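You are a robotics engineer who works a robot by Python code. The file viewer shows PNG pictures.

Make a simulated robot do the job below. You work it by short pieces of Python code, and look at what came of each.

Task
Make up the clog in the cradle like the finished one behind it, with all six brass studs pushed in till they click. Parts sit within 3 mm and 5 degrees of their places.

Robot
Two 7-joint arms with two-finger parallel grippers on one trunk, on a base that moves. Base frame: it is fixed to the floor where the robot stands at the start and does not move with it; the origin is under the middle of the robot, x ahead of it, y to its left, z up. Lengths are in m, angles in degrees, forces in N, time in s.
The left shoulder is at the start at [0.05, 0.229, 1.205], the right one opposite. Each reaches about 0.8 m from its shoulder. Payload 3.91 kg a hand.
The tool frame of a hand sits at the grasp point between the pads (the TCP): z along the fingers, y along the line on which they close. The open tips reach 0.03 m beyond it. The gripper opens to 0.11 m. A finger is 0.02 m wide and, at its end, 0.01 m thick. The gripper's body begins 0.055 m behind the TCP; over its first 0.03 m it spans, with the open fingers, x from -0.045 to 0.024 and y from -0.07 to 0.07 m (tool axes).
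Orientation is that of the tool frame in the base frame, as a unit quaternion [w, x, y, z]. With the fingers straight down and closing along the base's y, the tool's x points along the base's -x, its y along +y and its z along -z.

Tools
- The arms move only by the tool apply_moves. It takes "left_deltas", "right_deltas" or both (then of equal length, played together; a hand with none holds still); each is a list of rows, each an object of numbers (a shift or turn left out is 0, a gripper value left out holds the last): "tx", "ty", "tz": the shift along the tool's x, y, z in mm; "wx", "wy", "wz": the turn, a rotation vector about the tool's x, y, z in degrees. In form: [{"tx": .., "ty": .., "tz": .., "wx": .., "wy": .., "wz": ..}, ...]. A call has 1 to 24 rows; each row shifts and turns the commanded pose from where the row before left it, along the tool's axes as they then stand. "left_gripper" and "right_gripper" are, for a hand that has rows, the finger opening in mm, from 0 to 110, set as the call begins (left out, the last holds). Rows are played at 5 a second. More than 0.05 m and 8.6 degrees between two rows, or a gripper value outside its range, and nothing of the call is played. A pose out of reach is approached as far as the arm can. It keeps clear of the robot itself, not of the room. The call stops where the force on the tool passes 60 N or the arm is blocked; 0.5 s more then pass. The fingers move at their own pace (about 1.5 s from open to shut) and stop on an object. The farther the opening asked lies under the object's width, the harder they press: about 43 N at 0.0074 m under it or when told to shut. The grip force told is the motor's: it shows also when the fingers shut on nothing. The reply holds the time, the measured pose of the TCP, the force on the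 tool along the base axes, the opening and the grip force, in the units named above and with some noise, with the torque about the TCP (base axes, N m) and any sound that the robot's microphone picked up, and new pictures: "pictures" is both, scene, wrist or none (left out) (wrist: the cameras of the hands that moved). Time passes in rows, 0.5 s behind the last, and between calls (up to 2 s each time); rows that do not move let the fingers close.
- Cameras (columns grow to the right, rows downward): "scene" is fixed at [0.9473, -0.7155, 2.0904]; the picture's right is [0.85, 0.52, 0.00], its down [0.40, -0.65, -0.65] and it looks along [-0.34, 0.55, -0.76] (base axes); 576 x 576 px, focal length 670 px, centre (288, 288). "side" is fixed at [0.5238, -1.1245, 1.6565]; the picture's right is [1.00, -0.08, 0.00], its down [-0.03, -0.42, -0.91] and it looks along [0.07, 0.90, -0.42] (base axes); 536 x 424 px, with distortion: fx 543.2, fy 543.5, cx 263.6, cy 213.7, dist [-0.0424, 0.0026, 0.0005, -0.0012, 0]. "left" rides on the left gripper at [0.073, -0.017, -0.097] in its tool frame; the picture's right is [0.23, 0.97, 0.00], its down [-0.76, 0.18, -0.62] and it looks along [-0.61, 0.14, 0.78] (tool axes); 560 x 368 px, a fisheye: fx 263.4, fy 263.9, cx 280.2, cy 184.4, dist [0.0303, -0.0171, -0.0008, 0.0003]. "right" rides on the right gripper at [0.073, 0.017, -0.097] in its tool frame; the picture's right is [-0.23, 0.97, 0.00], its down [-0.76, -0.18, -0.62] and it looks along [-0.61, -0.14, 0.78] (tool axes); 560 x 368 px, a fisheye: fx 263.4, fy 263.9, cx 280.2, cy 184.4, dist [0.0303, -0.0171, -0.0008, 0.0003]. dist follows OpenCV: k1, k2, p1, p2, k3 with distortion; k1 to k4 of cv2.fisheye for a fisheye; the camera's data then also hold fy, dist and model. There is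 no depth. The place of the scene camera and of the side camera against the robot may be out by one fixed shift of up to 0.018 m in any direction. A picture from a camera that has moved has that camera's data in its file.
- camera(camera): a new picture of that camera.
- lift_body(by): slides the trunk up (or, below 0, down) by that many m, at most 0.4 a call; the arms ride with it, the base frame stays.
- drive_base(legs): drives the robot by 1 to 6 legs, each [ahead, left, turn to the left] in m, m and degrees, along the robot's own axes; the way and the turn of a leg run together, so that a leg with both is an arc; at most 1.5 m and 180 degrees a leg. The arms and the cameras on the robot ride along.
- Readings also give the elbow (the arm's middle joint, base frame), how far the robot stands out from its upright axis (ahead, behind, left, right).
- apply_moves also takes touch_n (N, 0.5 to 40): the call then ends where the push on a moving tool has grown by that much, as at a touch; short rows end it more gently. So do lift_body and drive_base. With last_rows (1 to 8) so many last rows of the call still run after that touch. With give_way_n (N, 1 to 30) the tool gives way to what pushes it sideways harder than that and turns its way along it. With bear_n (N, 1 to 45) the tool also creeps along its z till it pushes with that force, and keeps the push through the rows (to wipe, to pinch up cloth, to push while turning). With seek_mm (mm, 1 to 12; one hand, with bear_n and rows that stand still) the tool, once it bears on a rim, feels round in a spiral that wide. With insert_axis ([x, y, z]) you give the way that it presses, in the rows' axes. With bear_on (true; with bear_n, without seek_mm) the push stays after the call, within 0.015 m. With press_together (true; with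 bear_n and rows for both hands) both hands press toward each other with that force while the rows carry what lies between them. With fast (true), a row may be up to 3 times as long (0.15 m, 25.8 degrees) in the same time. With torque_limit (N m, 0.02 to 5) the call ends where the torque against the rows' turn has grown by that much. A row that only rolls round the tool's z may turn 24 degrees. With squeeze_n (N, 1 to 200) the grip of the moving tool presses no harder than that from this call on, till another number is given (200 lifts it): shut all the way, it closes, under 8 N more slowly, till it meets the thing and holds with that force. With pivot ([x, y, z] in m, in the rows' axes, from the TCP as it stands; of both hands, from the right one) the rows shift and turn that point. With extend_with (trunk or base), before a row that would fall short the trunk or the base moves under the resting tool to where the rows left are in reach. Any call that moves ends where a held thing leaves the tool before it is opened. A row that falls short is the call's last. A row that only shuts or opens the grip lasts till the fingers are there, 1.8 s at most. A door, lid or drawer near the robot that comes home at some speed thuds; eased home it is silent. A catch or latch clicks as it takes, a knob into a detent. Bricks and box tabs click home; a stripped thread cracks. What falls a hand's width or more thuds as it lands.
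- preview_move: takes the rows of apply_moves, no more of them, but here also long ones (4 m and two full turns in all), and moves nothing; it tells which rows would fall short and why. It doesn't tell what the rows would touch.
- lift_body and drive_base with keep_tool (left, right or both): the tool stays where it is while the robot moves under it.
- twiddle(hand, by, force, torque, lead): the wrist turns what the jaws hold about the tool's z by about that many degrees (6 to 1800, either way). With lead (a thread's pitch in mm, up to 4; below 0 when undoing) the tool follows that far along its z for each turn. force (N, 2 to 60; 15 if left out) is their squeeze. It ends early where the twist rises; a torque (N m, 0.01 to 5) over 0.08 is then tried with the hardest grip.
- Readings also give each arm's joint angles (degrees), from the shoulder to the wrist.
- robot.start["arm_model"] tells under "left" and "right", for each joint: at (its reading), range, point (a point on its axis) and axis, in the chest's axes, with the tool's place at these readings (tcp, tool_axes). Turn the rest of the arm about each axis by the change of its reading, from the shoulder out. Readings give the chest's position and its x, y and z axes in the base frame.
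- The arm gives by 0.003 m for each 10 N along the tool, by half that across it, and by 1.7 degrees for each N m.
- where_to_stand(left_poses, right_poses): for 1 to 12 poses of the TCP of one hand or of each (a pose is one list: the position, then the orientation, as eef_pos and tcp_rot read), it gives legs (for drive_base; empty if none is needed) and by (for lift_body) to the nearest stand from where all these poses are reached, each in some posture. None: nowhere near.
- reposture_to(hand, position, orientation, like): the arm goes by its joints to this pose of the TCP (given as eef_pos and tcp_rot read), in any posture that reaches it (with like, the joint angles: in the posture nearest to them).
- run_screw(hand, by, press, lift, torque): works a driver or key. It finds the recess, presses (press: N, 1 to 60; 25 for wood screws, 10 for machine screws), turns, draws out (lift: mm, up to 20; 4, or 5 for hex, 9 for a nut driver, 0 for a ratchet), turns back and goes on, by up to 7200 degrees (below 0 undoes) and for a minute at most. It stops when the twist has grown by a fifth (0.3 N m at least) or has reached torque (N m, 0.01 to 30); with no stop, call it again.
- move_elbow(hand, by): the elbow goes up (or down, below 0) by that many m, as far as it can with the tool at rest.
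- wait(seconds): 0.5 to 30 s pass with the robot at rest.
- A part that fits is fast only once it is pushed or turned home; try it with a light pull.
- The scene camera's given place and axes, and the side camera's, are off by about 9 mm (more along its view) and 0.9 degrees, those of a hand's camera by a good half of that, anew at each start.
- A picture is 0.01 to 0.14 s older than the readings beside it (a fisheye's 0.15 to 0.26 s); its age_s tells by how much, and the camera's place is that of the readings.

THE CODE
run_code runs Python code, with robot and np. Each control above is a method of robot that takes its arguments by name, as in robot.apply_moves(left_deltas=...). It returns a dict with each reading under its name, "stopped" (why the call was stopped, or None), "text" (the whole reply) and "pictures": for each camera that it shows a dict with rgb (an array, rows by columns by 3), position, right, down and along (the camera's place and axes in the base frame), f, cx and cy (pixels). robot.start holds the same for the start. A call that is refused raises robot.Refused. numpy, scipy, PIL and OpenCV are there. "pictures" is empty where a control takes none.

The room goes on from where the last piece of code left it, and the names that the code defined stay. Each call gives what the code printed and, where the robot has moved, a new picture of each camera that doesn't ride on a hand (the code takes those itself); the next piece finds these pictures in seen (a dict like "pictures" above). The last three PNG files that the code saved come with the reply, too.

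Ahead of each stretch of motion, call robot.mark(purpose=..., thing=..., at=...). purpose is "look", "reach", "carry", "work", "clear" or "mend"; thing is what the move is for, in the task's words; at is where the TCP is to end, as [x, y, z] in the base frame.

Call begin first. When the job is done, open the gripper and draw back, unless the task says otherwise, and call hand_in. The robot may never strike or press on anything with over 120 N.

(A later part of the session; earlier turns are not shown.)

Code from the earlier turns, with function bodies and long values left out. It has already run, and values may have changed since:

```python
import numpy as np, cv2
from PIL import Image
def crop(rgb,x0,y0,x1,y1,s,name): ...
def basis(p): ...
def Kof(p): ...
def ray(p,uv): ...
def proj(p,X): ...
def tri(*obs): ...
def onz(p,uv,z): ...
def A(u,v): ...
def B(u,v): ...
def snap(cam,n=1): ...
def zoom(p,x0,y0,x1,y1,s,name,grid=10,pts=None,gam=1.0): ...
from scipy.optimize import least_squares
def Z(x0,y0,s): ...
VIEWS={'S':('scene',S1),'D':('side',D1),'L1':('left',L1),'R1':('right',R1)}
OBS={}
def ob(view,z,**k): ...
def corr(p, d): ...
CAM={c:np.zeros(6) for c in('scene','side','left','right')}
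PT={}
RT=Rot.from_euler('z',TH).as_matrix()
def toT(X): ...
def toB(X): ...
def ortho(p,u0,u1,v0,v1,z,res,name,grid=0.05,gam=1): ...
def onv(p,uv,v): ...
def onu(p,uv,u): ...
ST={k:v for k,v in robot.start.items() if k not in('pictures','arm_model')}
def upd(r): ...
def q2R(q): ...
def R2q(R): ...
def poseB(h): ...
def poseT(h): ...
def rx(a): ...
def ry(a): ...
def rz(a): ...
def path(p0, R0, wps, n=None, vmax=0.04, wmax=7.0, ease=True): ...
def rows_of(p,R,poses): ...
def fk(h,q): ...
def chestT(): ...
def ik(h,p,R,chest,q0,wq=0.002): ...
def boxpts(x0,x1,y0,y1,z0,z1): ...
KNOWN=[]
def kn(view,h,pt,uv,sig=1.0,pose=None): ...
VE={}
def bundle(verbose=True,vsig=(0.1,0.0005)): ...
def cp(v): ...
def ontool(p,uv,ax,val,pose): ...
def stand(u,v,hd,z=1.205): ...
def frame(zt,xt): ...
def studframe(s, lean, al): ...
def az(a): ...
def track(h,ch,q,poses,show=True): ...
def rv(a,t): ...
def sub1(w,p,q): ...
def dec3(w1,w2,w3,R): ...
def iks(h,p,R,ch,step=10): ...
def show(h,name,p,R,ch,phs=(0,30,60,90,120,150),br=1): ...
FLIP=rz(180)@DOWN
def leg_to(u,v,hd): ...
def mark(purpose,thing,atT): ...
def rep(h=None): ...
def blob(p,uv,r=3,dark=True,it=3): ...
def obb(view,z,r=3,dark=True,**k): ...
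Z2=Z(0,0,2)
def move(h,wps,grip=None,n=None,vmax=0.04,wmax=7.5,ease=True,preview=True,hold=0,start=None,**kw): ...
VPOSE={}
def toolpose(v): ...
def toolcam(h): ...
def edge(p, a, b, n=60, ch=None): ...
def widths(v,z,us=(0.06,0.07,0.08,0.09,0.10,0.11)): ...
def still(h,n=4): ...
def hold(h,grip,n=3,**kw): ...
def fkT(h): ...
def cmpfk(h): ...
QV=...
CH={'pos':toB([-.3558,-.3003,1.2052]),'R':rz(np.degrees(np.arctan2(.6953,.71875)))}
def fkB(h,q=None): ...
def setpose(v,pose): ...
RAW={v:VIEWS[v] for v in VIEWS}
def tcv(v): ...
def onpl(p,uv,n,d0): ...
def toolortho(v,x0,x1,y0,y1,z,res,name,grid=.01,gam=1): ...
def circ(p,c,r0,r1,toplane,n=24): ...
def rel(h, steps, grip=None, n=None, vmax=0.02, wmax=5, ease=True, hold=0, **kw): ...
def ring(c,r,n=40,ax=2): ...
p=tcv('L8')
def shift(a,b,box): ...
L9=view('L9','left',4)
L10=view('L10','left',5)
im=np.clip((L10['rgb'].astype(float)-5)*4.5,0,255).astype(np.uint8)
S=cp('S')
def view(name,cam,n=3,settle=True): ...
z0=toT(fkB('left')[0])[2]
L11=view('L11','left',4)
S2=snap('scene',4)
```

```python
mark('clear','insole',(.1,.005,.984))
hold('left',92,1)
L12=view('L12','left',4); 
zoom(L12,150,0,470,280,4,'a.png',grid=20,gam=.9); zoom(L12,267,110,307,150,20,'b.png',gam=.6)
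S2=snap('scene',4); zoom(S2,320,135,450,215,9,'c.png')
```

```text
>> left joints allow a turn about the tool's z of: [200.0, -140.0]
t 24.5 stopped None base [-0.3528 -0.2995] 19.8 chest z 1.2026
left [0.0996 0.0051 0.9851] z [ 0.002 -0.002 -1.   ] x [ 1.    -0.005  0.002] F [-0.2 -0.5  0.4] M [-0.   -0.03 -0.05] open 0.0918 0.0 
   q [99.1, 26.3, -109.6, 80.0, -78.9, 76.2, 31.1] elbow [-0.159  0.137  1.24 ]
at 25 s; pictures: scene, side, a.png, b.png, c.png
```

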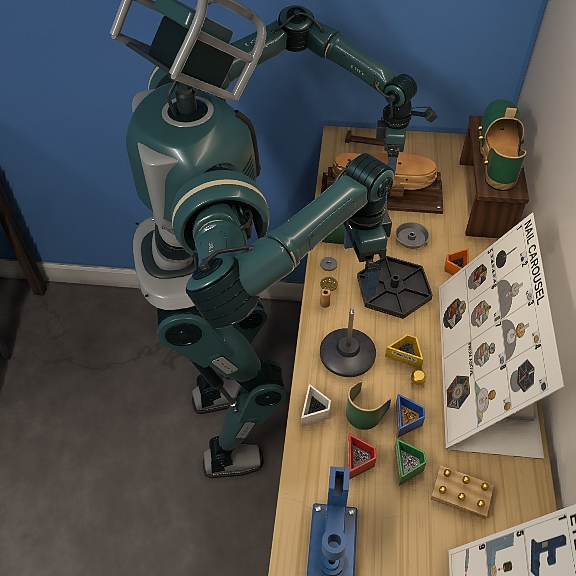

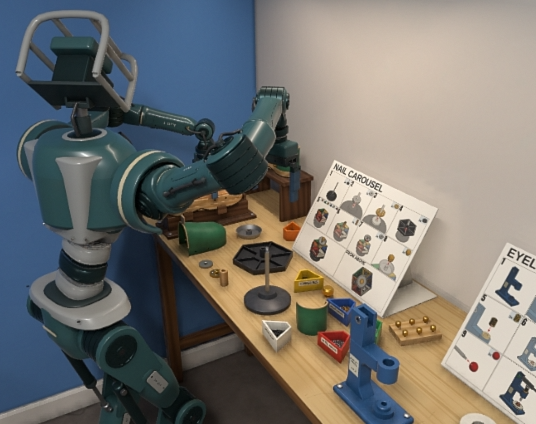

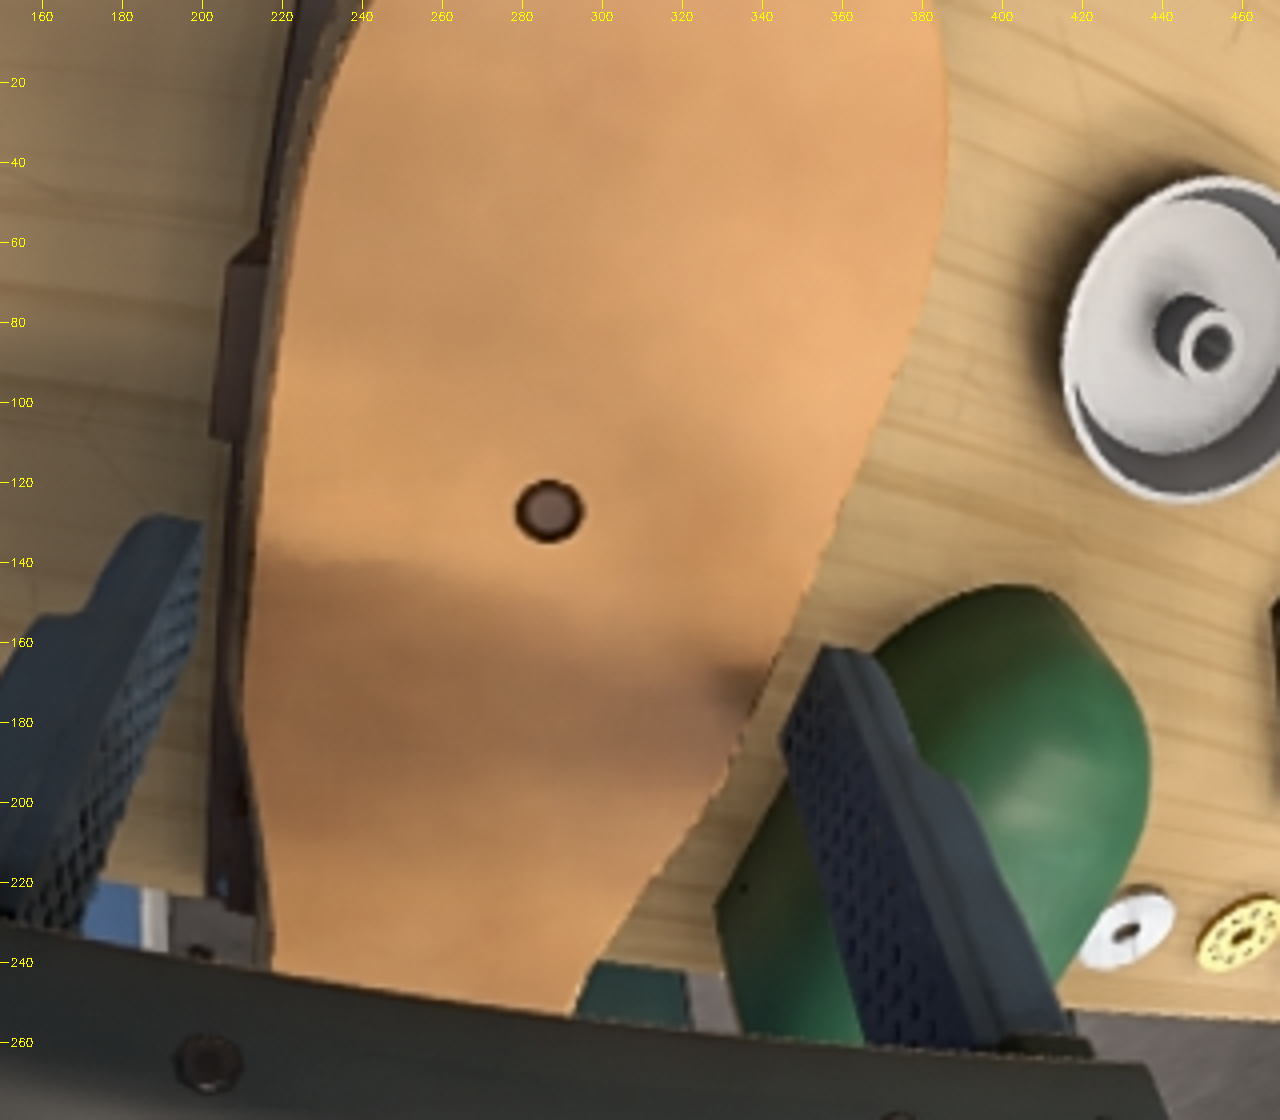

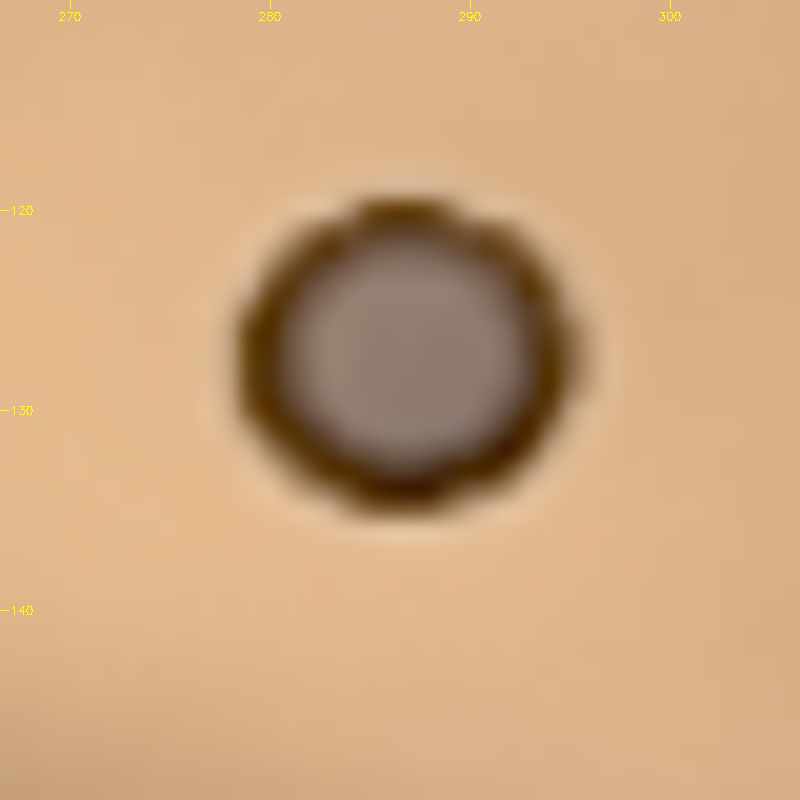

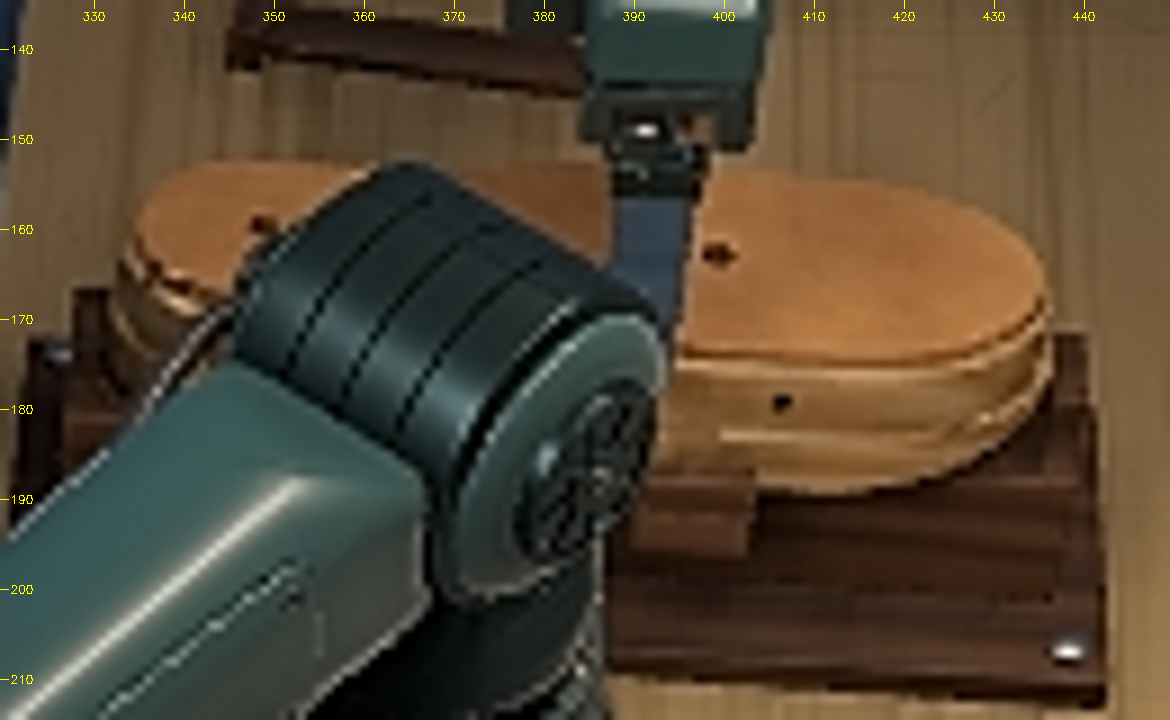

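```python
VS={'L3':(.3,.003),'L4':(.3,.003),'L5':(.3,.002),'L7':(.3,.004),'L1':(.1,.001),'R1':(.1,.001)}
def bundle(verbose=True,vsig=(0.05,0.0004),thr=1.2):
    from scipy.sparse import lil_matrix
    names=[n for n in OBS if len(OBS[n])>=2]; cams=list(CAM)
    used=[v for v in VIEWS if any(v in OBS[n] for n in names) or any(k[0]==v for k in KNOWN)]; hv=[v for v in used if VIEWS[v][0] in('left','right')]
    X0=[PT[n] if n in PT else tri(*[(cp(v),uv) for v,uv in OBS[n].items()])[0] for n in names]
    nv=24+6*len(hv); IDX={v:[i for i,n in enumerate(names) if v in OBS[n]] for v in used}; UV={v:np.array([OBS[names[i]][v] for i in IDX[v]]) for v in used}
    def res(x,det=False):
        C={c:x[6*i:6*i+6] for i,c in enumerate(cams)}; E={v:x[24+6*i:30+6*i] for i,v in enumerate(hv)}; P=x[nv:].reshape(-1,3); out=[];dd=[]
        for v in used:
            c,p=VIEWS[v]; idx=IDX[v]
            if idx:
                e=np.atleast_2d(proj(corr(p,C[c]+E.get(v,0)),P[idx]))-UV[v]; out.append(e.ravel()/0.5)
                if det: dd+=[(v,names[i],ee) for i,ee in zip(idx,e)]
            ks=[k for k in KNOWN if k[0]==v]
            if ks:
                e=np.atleast_2d(proj(corr(p,C[c]),[k[1] for k in ks]))-np.array([k[2] for k in ks]); out.append((e/np.array([k[3] for k in ks])[:,None]).ravel()); dd+=[(v,'known',ee) for ee in e]
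        for c in cams:
            f=1 if c in('scene','side') else .5
            out.append(C[c][:3]/np.radians(.6*f)); out.append(C[c][3:]/np.array([.01,.01,.015] if f==1 else[.004,.004,.007]))
        for v in hv: sg=VS.get(v,vsig); out.append(E[v][:3]/np.radians(sg[0])); out.append(E[v][3:]/sg[1])
        return dd if det else np.concatenate(out)
    s=least_squares(res,np.r_[np.concatenate([CAM[c] for c in cams]),np.concatenate([VE.get(v,np.zeros(6)) for v in hv]),np.ravel(X0)],loss='soft_l1',f_scale=1.5,x_scale=0.01,max_nfev=15)
    for i,c in enumerate(cams): CAM[c]=s.x[6*i:6*i+6]
    for i,v in enumerate(hv): VE[v]=s.x[24+6*i:30+6*i]
    for n,P in zip(names,s.x[nv:].reshape(-1,3)): PT[n]=P
    if verbose:
        for c in cams: print(c,np.degrees(CAM[c][:3]),CAM[c][3:]*1000)
        print([(v,n,np.round(e,1).tolist()) for v,n,e in res(s.x,True) if np.hypot(*e)>thr])
        print({v:(e[3:]*1e3).round(1).tolist() for v,e in VE.items()})
def pr(*ns):
    for n in ns:
        if n in PT: print(n,np.round(toT(PT[n])*1e3,1))
z=Z(150,0,4)
ob('L12',z,wash=(1127,932),brass=(1242,936),pegTtop=(549,511),dish=(1212,346),uL2=(745,887)); ob('L7',z,pegTtop=(876,494),uL3=(937,750)); OBS['pegT'].pop('L7')
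ob('L3',Z(290,20,6),pegTtop=(550,382)); ob('L3',Z2,dish=(934,134)); ob('S',Z(315,110,8),dish=(777,993)); ob('D',Z(130,170,8),dish=(951,482))
ob('R2',Z(450,40,4),uR2=(98,92),upR=(102,46))
for v in('L3','L7','L12','R2'):
    for n in('uL2','uL3','uR2'):
        if v in OBS[n]: OBS[n][v]=tuple(blob(VIEWS[v][1],OBS[n][v],2))
bundle(); pr('pegH','pegT','pegTtop','hR1','hR2','hR3','upR','upL','uR2','uR3','uL2','uL3','tabB','tcorner')
print('tool',toT(fkB('left')[0]), toT(fkB('left')[0]+fkB('left')[1]@[.0232,0,.0265]))
mark('reach','toe upper',(0,-.147,.893))
move('left',[((.098,0,1.025),rz(-.3)@FLIP),((.05,-.075,1.045),rz(-1)@FLIP),((.003,-.147,1.015),rz(-1.8)@FLIP)],grip=110,vmax=.03)
L13=view('L13','left'); zoom(L13,0,0,560,368,2,'a.png',grid=20)
```

```text
scene [-0.3633  0.1013  1.1383] [10.9907 10.6379  0.1522]
side [0.4158 0.3178 1.0658] [5.9931 4.8222 5.321 ]
left [0.1684 0.0333 0.3835] [ 1.5932 -4.907  -9.321 ]
right [-0.3715 -0.1208 -0.4812] [ 6.4652  0.0083 -1.364 ]
[('R2', 'brass', [-0.3, -1.2]), ('L4', 'known', [-0.8, 1.5])]
{'L1': [0.8, -0.2, -0.2], 'R1': [0.6, 0.3, -0.5], 'L2': [0.0, -0.0, -0.2], 'R2': [-0.0, -0.0, 0.1], 'L3': [1.2, 1.5, -1.1], 'L4': [1.6, 2.2, -2.9], 'L5': [1.3, -0.3, -0.1], 'L6': [0.0, 0.0, -0.0], 'L7': [-0.3, -0.7, 2.5], 'L12': [-0.0, -0.2, 0.0]}
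pegH [ -5.2   4.5 954.5]
pegT [124.9   3.9 954.3]
pegTtop [125.2   4.3 960.3]
hR1 [ 10.9 -28.5 941.4]
hR2 [104.9 -38.1 941.3]
hR3 [145.4 -37.7 940.5]
upR [ -58.3 -190.   850.1]
upL [ -54.6 -100.4  849.4]
uR2 [ -36.4 -193.5  860.2]
uR3 [   4.3 -193.6  860.1]
uL2 [-30.6 -98.  863.8]
uL3 [  9.6 -99.5 863.9]
tabB [ -50.3 -134.4  965.5]
tcorner [-86.9 293.7 845. ]
tool [0.1017 0.0046 0.9865] [0.1249 0.0044 0.96  ]
>> left joints allow a turn about the tool's z of: [230.0, -140.0]
t 27.5 stopped None base [-0.3528 -0.2995] 19.8 chest z 1.2038
left [ 0.0055 -0.1464  1.0134] z [ 0.     0.002 -1.   ] x [ 1.    -0.031  0.   ] F [-0.3 -0.6  0.7] M [ 0.03 -0.   -0.02] open 0.1099 0.1 
   q [105.4, 18.7, -107.0, 106.1, -78.8, 74.9, 62.5] elbow [-0.14   0.105  1.276]
at 28 s; pictures: scene, side, a.png
```

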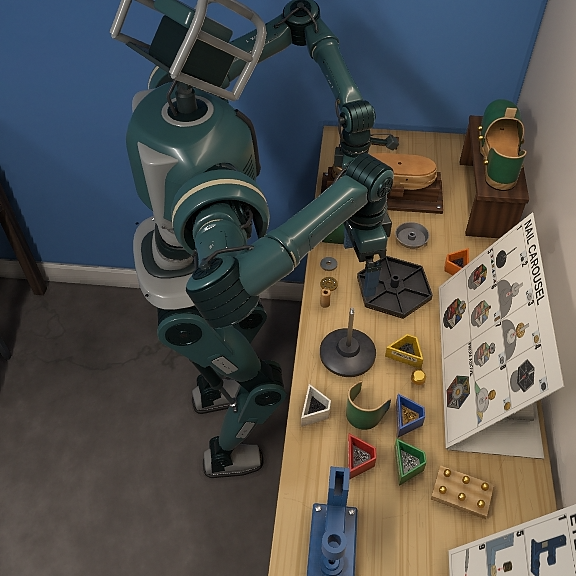

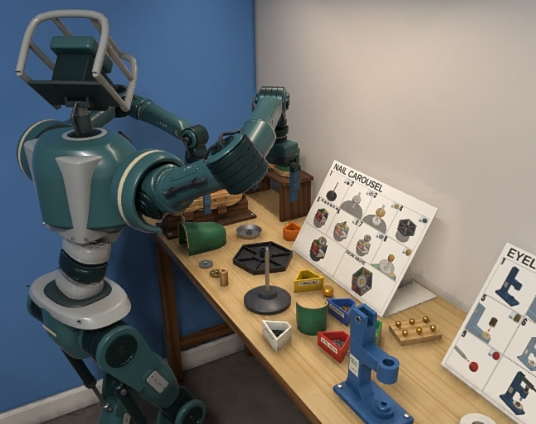

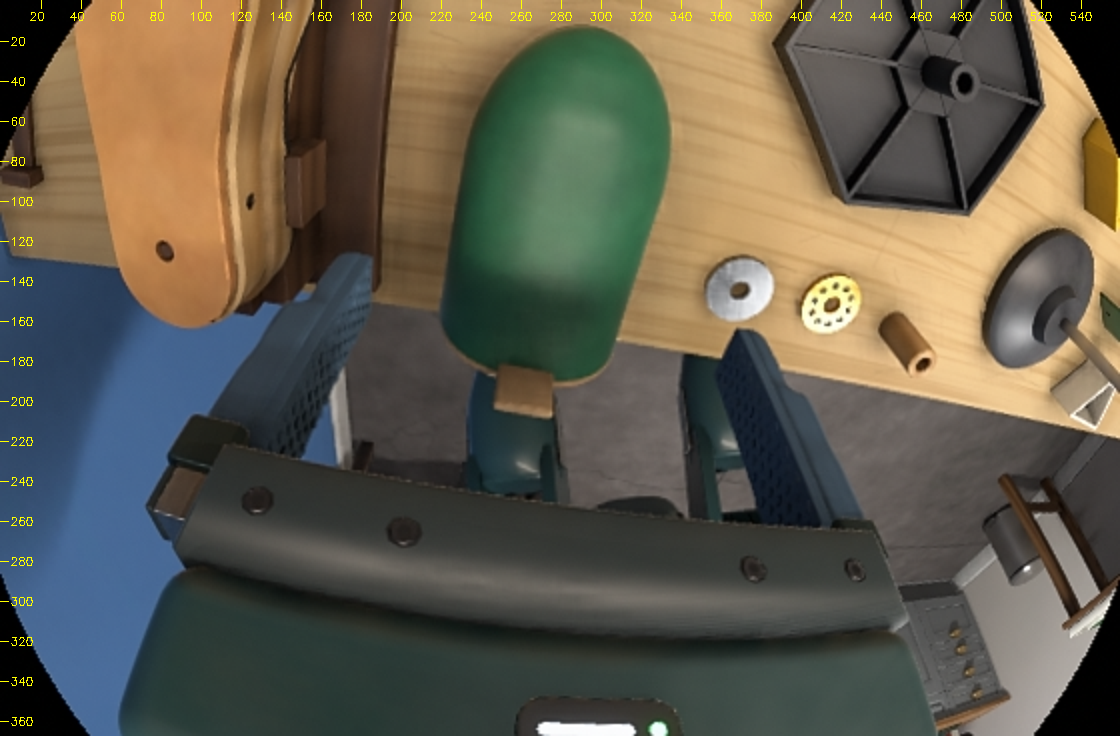

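```python
obb('L13',Z2,r=4,hR1=(250,201),wash=(739,289),brass=(832,304),tube=(923,363),hub=(964,82)); obb('L13',Z2,r=6,pegHtop=(164,251))
ob('L13',Z2,tabA=(551,416),tabB=(495,408))
OBS['pegHtop']['L7']=(313.7,242.0); OBS['pegHtop']['L3']=Z(290,20,6)(292,1058)
bundle(); pr('pegH','pegHtop','pegTtop','hR1','hR2','hR3','upR','upL','uR2','uR3','uL2','uL3','tabA','tabB','tcorner','wash')
def orthoP(p,o_,ex,ey,x0,x1,y0,y1,res,name,grid=.01,gam=1):
    # rectify onto a plane (table frame): ex to the right, ey up
    xs=np.arange(x0,x1,res); ys=np.arange(y1,y0,-res); Y,X=np.meshgrid(ys,xs,indexing='ij')
    uv=proj(p,toB(np.array(o_)+np.outer(X.ravel(),ex)+np.outer(Y.ravel(),ey))).reshape(X.shape+(2,)).astype(np.float32)
    im=cv2.remap(np.asarray(p['rgb'],np.uint8),uv[...,0],uv[...,1],cv2.INTER_CUBIC)
    if gam!=1: im=(255*(im/255.)**gam).astype(np.uint8)
    for y in np.arange(np.ceil(y0/grid)*grid,y1,grid):
        Yy=int((y1-y)/res); cv2.putText(im,'%.0f'%(y*1000),(2,Yy+4),0,0.4,(255,255,0),1)
        for x in np.arange(np.ceil(x0/grid)*grid,x1,grid): cv2.circle(im,(int((x-x0)/res),Yy),1,(0,255,255),-1)
    for x in np.arange(np.ceil(x0/grid)*grid,x1,grid): cv2.putText(im,'%.0f'%(x*1000),(int((x-x0)/res)-10,12),0,0.4,(255,255,0),1)
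    if name: Image.fromarray(im).save(name)
    return im
mid=(toT(PT['upR'])+toT(PT['upL']))/2; print(mid)
a=orthoP(cp('L1'),mid,-az(88),(0,0,1),-.06,.06,-.01,.13,.0002,None); b=orthoP(cp('D'),mid,-az(88),(0,0,1),-.06,.06,-.01,.13,.0002,None)
Image.fromarray(np.hstack([a,b])).save('a.png')
ortho(cp('L13'),-.09,.11,-.22,-.07,.865,.0002,'b.png',grid=.01)
orthoP(cp('D'),mid,az(-2),(0,0,1),-.02,.17,-.03,.13,.0002,'c.png');
```

```text
scene [-0.3177  0.1678  1.0463] [ 9.7419 10.7598  2.5243]
side [0.5135 0.3431 0.9966] [4.7005 6.2467 7.4392]
left [0.0628 0.0284 0.3983] [ 1.7445 -5.2656 -8.8846]
right [-0.4357 -0.0695 -0.4809] [ 7.4515  0.0977 -1.3677]
[('L1', 'hub', [-0.2, 1.4]), ('R2', 'brass', [-0.3, -1.2]), ('L4', 'known', [-0.9, 1.6])]
{'L1': [1.2, -0.2, -0.4], 'R1': [0.6, 0.2, -0.5], 'L2': [0.0, 0.0, -0.2], 'R2': [-0.0, -0.0, 0.1], 'L3': [0.6, 2.5, -2.1], 'L4': [1.3, 3.0, -3.6], 'L5': [1.2, 0.5, 0.1], 'L6': [0.0, 0.0, -0.0], 'L7': [-0.8, -0.1, 0.5], 'L12': [0.0, -0.1, 0.0], 'L13': [0.1, -0.2, 0.2]}
pegH [ -5.3   4.9 955.7]
pegHtop [ -4.7   5.1 959.3]
pegTtop [124.6   4.  959.3]
hR1 [ 10.9 -28.1 942.7]
hR2 [104.8 -37.6 942.6]
hR3 [145.2 -37.1 941.9]
upR [ -57.9 -189.2  851.1]
upL [-54.3 -99.7 850.5]
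uR2 [ -36.1 -192.6  861.2]
uR3 [   4.5 -192.8  861.1]
uL2 [-31.7 -98.6 863.1]
uL3 [ 10.  -98.4 865.7]
tabA [ -51.1 -155.5  966.2]
tabB [ -50.4 -133.5  966.8]
tcorner [-86.6 293.3 846.7]
wash [ -35.8 -264.1  856. ]
[-0.0561 -0.1445  0.8508]
at 28 s; pictures: a.png, b.png, c.png
```

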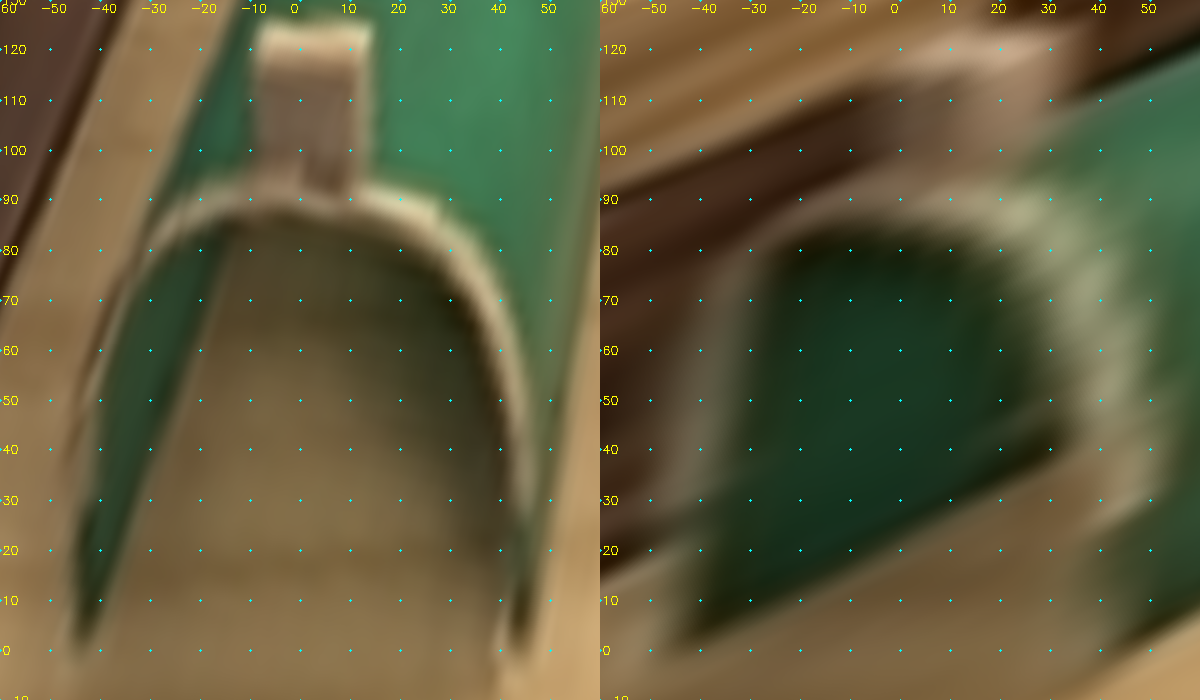

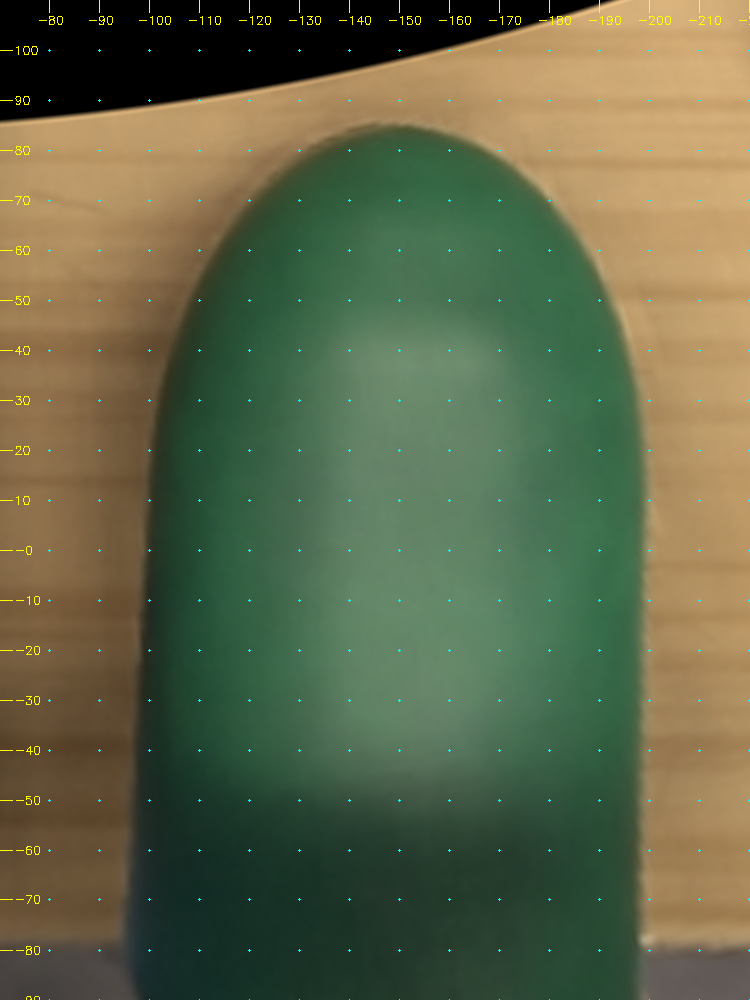

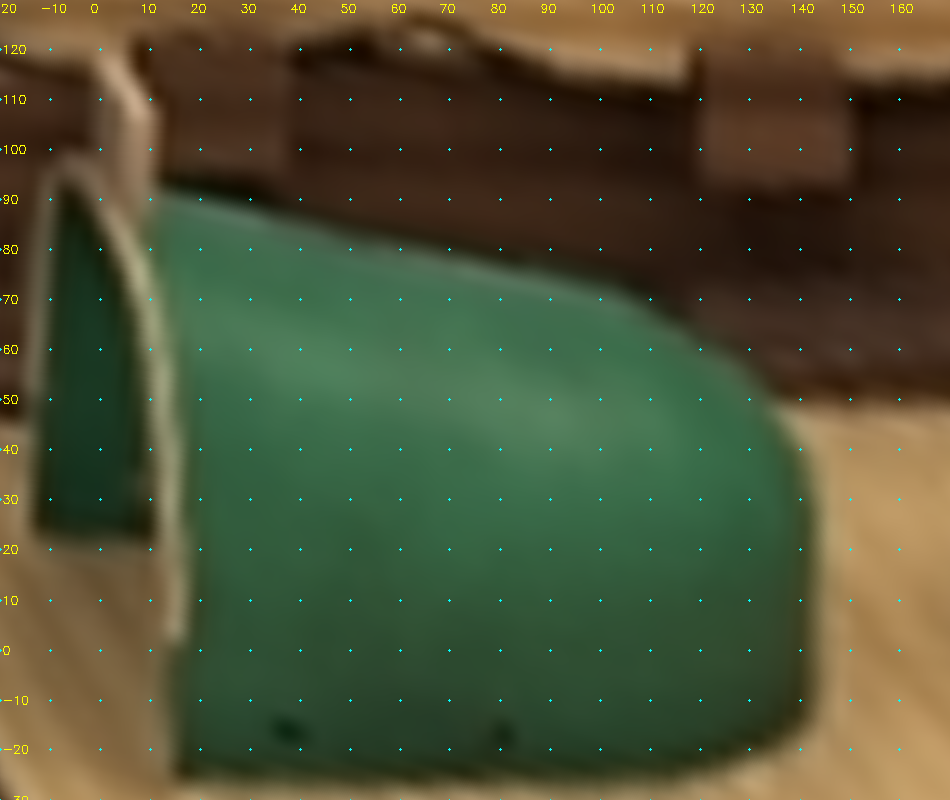

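```python
def poseT(h):
    p,R=fkB(h); return toT(p),RT.T@R
mark('reach','toe upper',(.002,-.146,.898))
move('left',[((.002,-.146,.898),rz(-1.8)@FLIP)],vmax=.02)
L14=view('L14','left'); zoom(L14,100,0,460,280,3,'a.png',grid=20)
```

```text
>> left joints allow a turn about the tool's z of: [230.0, -110.0]
t 30.0 stopped None base [-0.3528 -0.2995] 19.8 chest z 1.2019
left [ 0.0005 -0.1465  0.8992] z [-0.004  0.001 -1.   ] x [ 0.999 -0.039 -0.004] F [-0.   0.4  0.1] M [-0.01  0.02 -0.02] open 0.1099 0.0 
   q [94.2, 15.5, -116.3, 103.0, -91.5, 64.7, 65.1] elbow [-0.123  0.096  1.215]
at 30 s; pictures: scene, side, a.png
```

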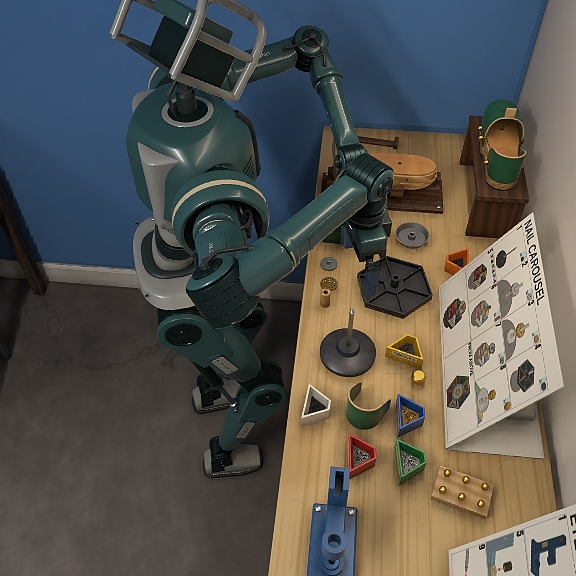

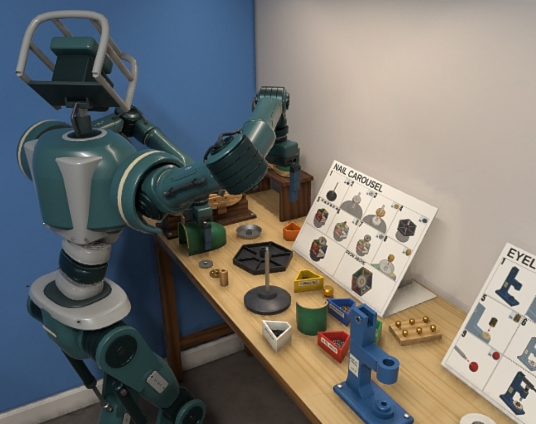

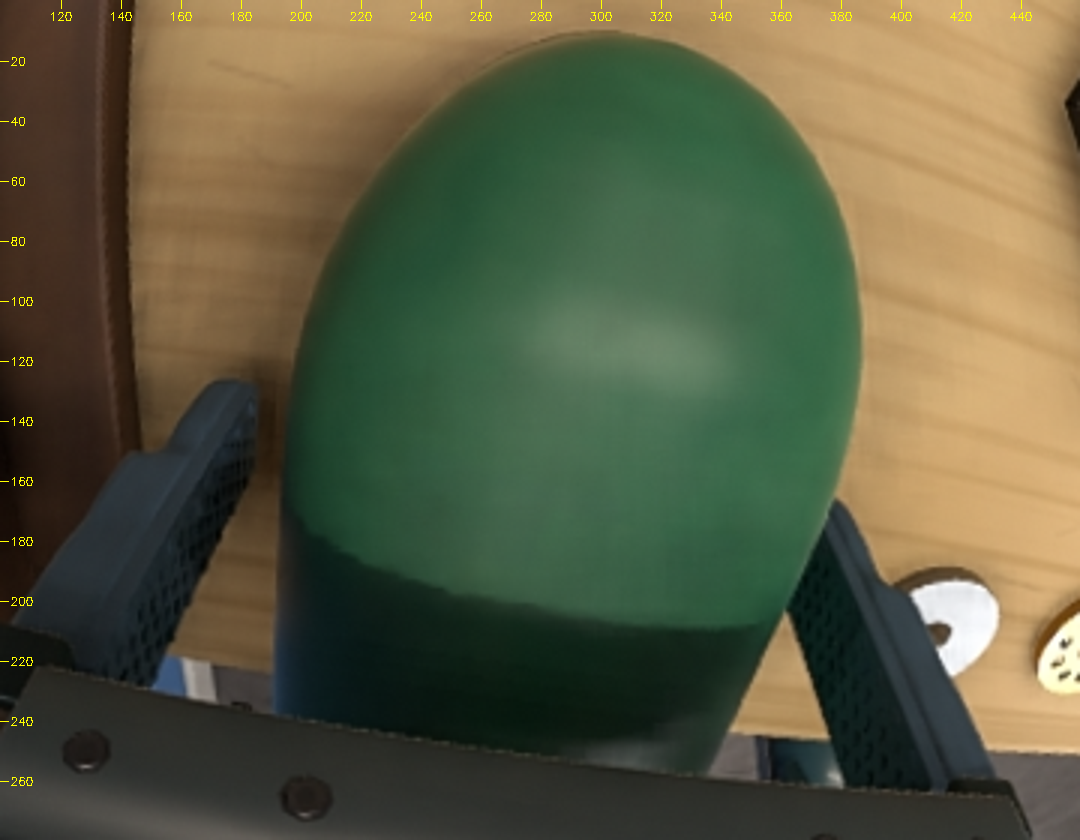

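```python
hold('left',70,1,squeeze_n=35)
L15=view('L15','left'); G_up=poseT('left'); print(G_up[0])
mark('carry','toe upper',(.141,.004,.978))
move('left',[((.008,-.146,.96),rz(-1.6)@FLIP),((.05,-.11,1.03),rz(-1.2)@FLIP),((.125,-.015,1.032),rz(-.4)@FLIP),((.143,.004,1.016),rz(-.3)@FLIP)],vmax=.03)
L16=view('L16','left'); print(poseT('left')[0]); zoom(L16,100,0,460,280,3,'a.png',grid=20)
S3=view('S3','scene',4,False); zoom(S3,320,100,450,215,9,'b.png'); D3=view('D3','side',4,False); zoom(D3,150,120,270,240,9,'c.png')
print(shift(L15,L16,(330,30,390,130)))
```

```text
>> left joints allow a turn about the tool's z of: [230.0, -110.0]
t 31.5 stopped None base [-0.3528 -0.2995] 19.8 chest z 1.2019
left [ 0.0015 -0.1464  0.8992] z [-0.001  0.    -1.   ] x [ 0.999 -0.04  -0.001] F [ 0.5 -0.1 -0.2] M [0.03 0.02 0.  ] open 0.0909 33.6 
   q [94.2, 15.5, -116.3, 102.9, -91.6, 64.6, 65.0] elbow [-0.123  0.096  1.215]
[ 0.0015 -0.1464  0.8992]
>> left joints allow a turn about the tool's z of: [190.0, -150.0]
t 35.1 stopped None base [-0.3528 -0.2995] 19.8 chest z 1.202
left [0.1418 0.0046 1.0147] z [ 0.003 -0.002 -1.   ] x [ 1.    -0.005  0.003] F [-0.3 -0.3 -0.6] M [ 0.01 -0.02  0.01] open 0.0909 33.2 
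   q [99.2, 19.8, -106.9, 66.7, -76.4, 80.8, 24.7] elbow [-0.136  0.111  1.244]
[0.1418 0.0046 1.0147]
[-4.2502 -9.0209]
at 36 s; pictures: scene, side, a.png, b.png, c.png
```

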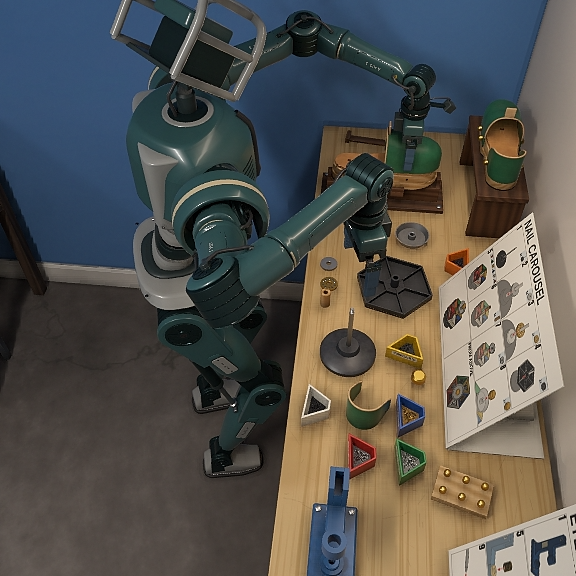

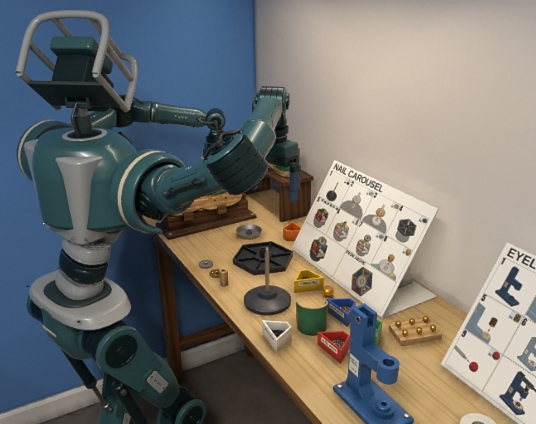

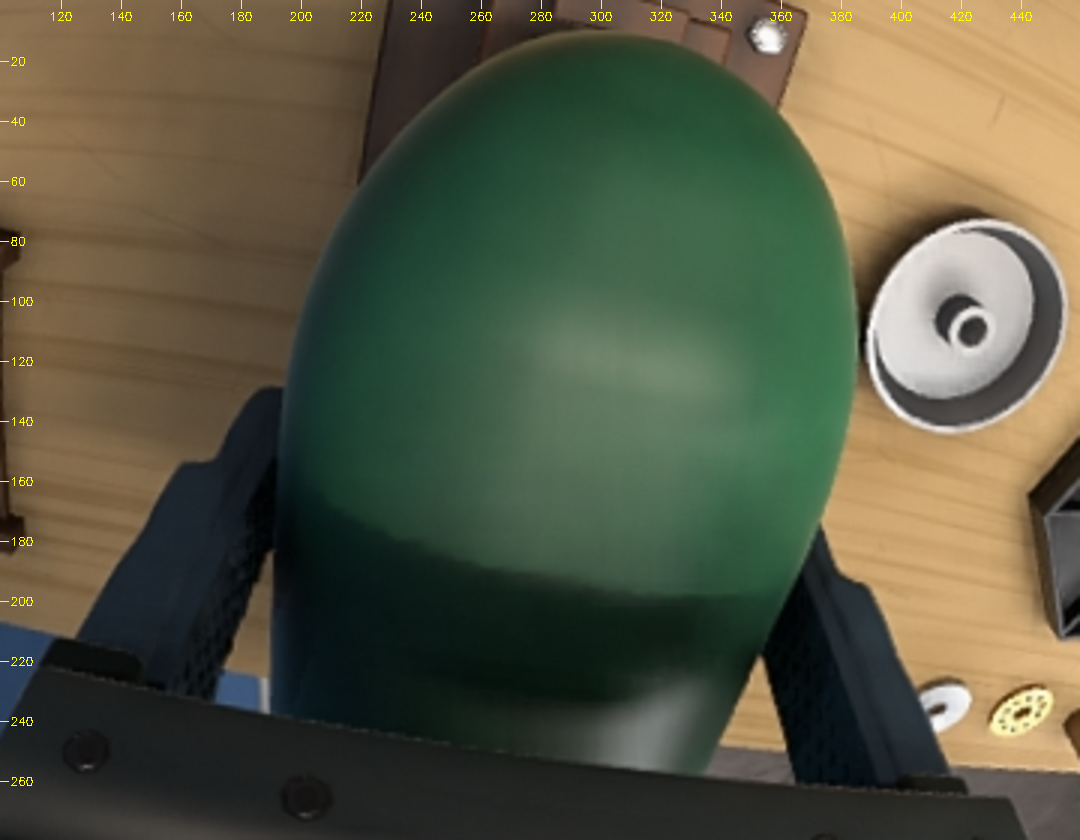

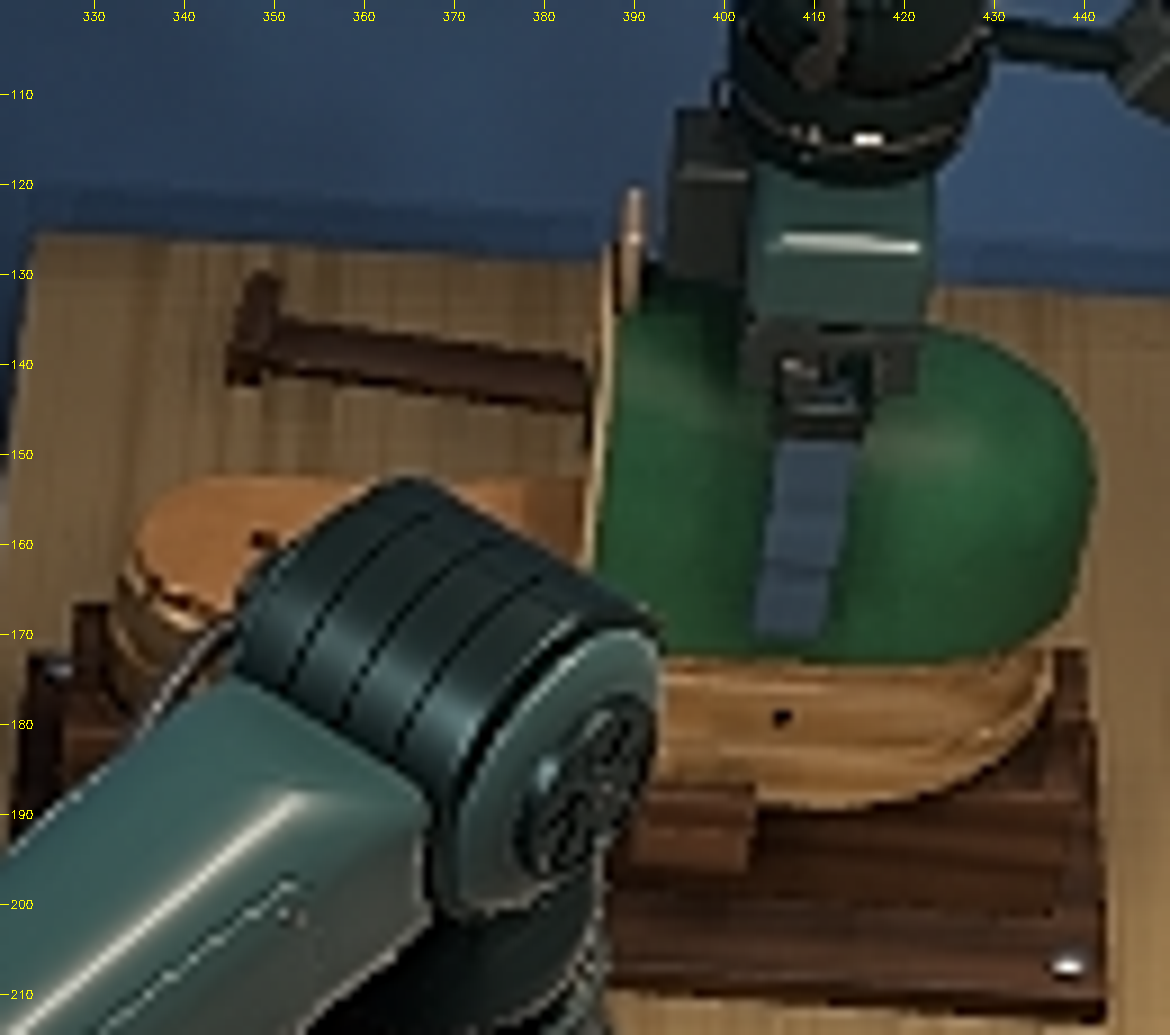

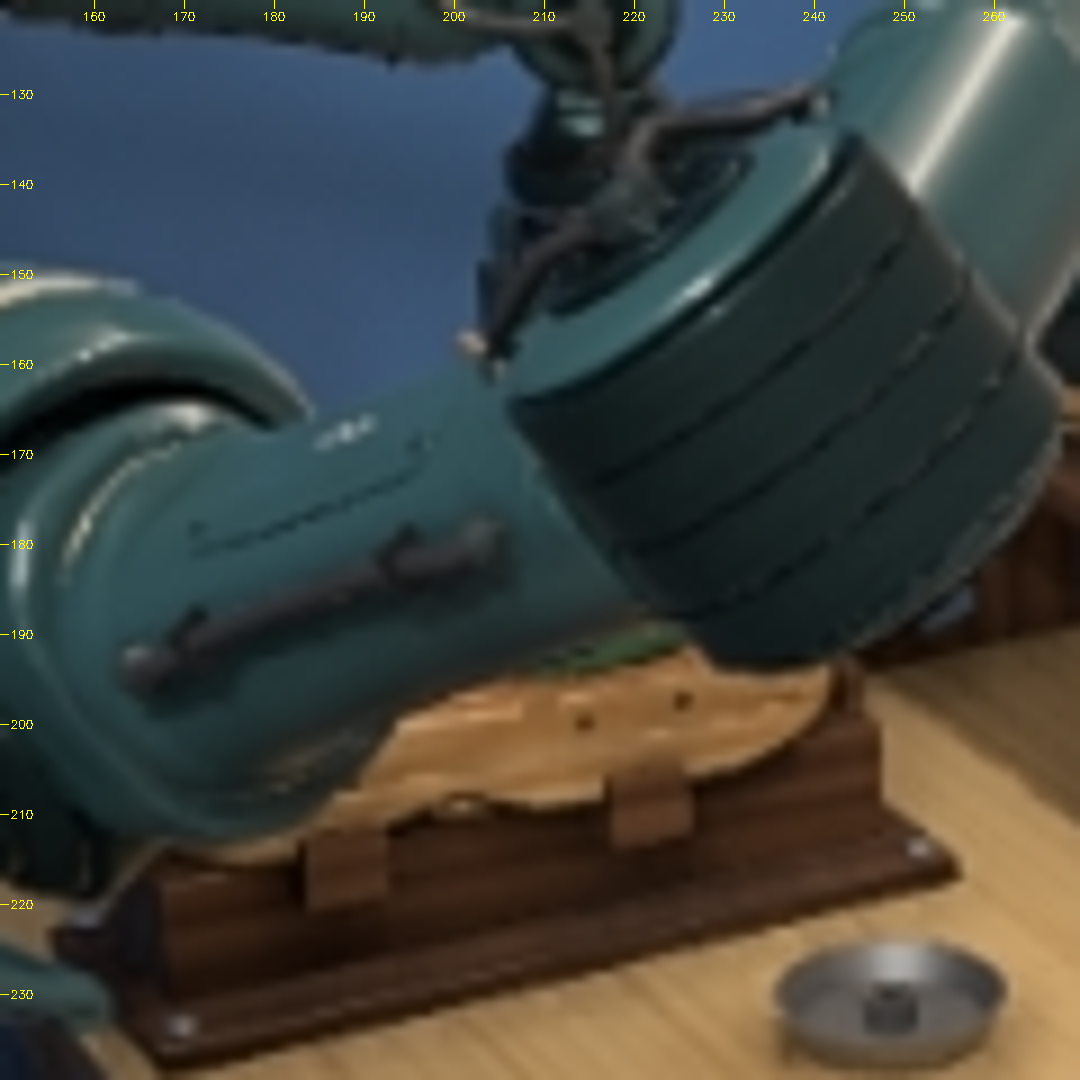

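```python
def fkB(h,q=None,cz=None):
    a,B_,_=fk(h,ST[h+'_joint angles'] if q is None else q); c=np.r_[CH['pos'][:2],ST['chest position'][2] if cz is None else cz]; return c+CH['R']@a,CH['R']@B_
for v,cz in dict(L7=1.2026,L12=1.2026,L13=1.2032,L14=1.202,L15=1.202,L16=1.202).items(): setpose(v,fkB('left',QV[v],cz))
z=Z(100,0,3); obb('L16',z,r=5,dish=(971,328),brass=(1021,711)); obb('L16',z,r=5,dark=False,scrFR=(768,36)); obb('L14',z,r=4,wash=(938,634))
bundle(); pr('pegHtop','pegTtop','hR1','hR2','hR3','upR','upL','uR2','uR3','uL2','uL3','tabA','tabB','tcorner','wash')
print(poseT('left')[0], toT(fkB('left',QV['L15'],1.202)[0]), 'peg by L12',toT(fkB('left',QV['L12'],1.2026)[0]+fkB('left',QV['L12'])[1]@[.0232,0,.0265]))
a=ortho(cp('S'),.05,.26,-.08,.08,.952,.00025,None,grid=.01); b=ortho(cp('S3'),.05,.26,-.08,.08,.963,.00025,None,grid=.01)
Image.fromarray(np.hstack([a,b])).save('a.png')
R3=view('R3','right',4,False); zoom(R3,480,90,560,230,8,'b.png',gam=.7)
a=ortho(cp('L2'),.05,.26,-.08,.08,.952,.00025,None,grid=.01); b=ortho(cp('L16'),.05,.26,-.08,.08,.988,.00025,None,grid=.01)
Image.fromarray(np.hstack([a,b])).save('c.png')
```

```text
scene [-0.3544  0.0905  1.0619] [11.8252 11.0907 -1.1902]
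side [0.4048 0.2847 1.049 ] [7.2067 4.4507 3.8216]
left [0.1076 0.1217 0.4005] [ 1.3548 -5.0433 -9.2357]
right [-0.4287 -0.0691 -0.5198] [ 6.4868  0.11   -0.7335]
[('L1', 'hub', [-0.2, 1.3]), ('R2', 'brass', [-0.4, -1.1]), ('L4', 'known', [-0.9, 1.4])]
{'L1': [0.9, -0.4, -0.1], 'R1': [0.5, 0.2, -0.4], 'L2': [0.0, -0.0, -0.2], 'R2': [-0.0, -0.0, 0.1], 'L3': [0.4, 1.4, -1.2], 'L4': [0.8, 2.0, -2.6], 'L5': [0.6, -0.3, -0.1], 'L6': [0.0, 0.0, -0.0], 'L7': [-1.1, 0.3, -0.5], 'L12': [0.1, -0.1, -0.1], 'L13': [0.2, -0.2, 0.1], 'L14': [-0.4, 0.2, 0.2], 'L16': [0.1, 0.0, -0.1]}
pegHtop [ -4.8   5.3 957.4]
pegTtop [124.8   4.1 957.2]
hR1 [ 11.1 -28.1 941.3]
hR2 [105.3 -37.2 941. ]
hR3 [145.8 -36.7 940.2]
upR [ -57.8 -189.4  849.5]
upL [-54.3 -99.7 848.9]
uR2 [ -35.9 -192.8  859.6]
uR3 [   4.8 -192.9  859.5]
uL2 [-32.4 -99.5 859.8]
uL3 [ 10.  -98.7 863.4]
tabA [ -50.7 -155.5  964.6]
tabB [ -50.1 -133.5  965.3]
tcorner [-86.9 295.1 844.5]
wash [ -35.3 -264.6  854.2]
[0.1418 0.0046 1.0115] [ 0.0015 -0.1464  0.896 ] peg by L12 [0.1249 0.0044 0.9574]
at 36 s; pictures: a.png, b.png, c.png
```

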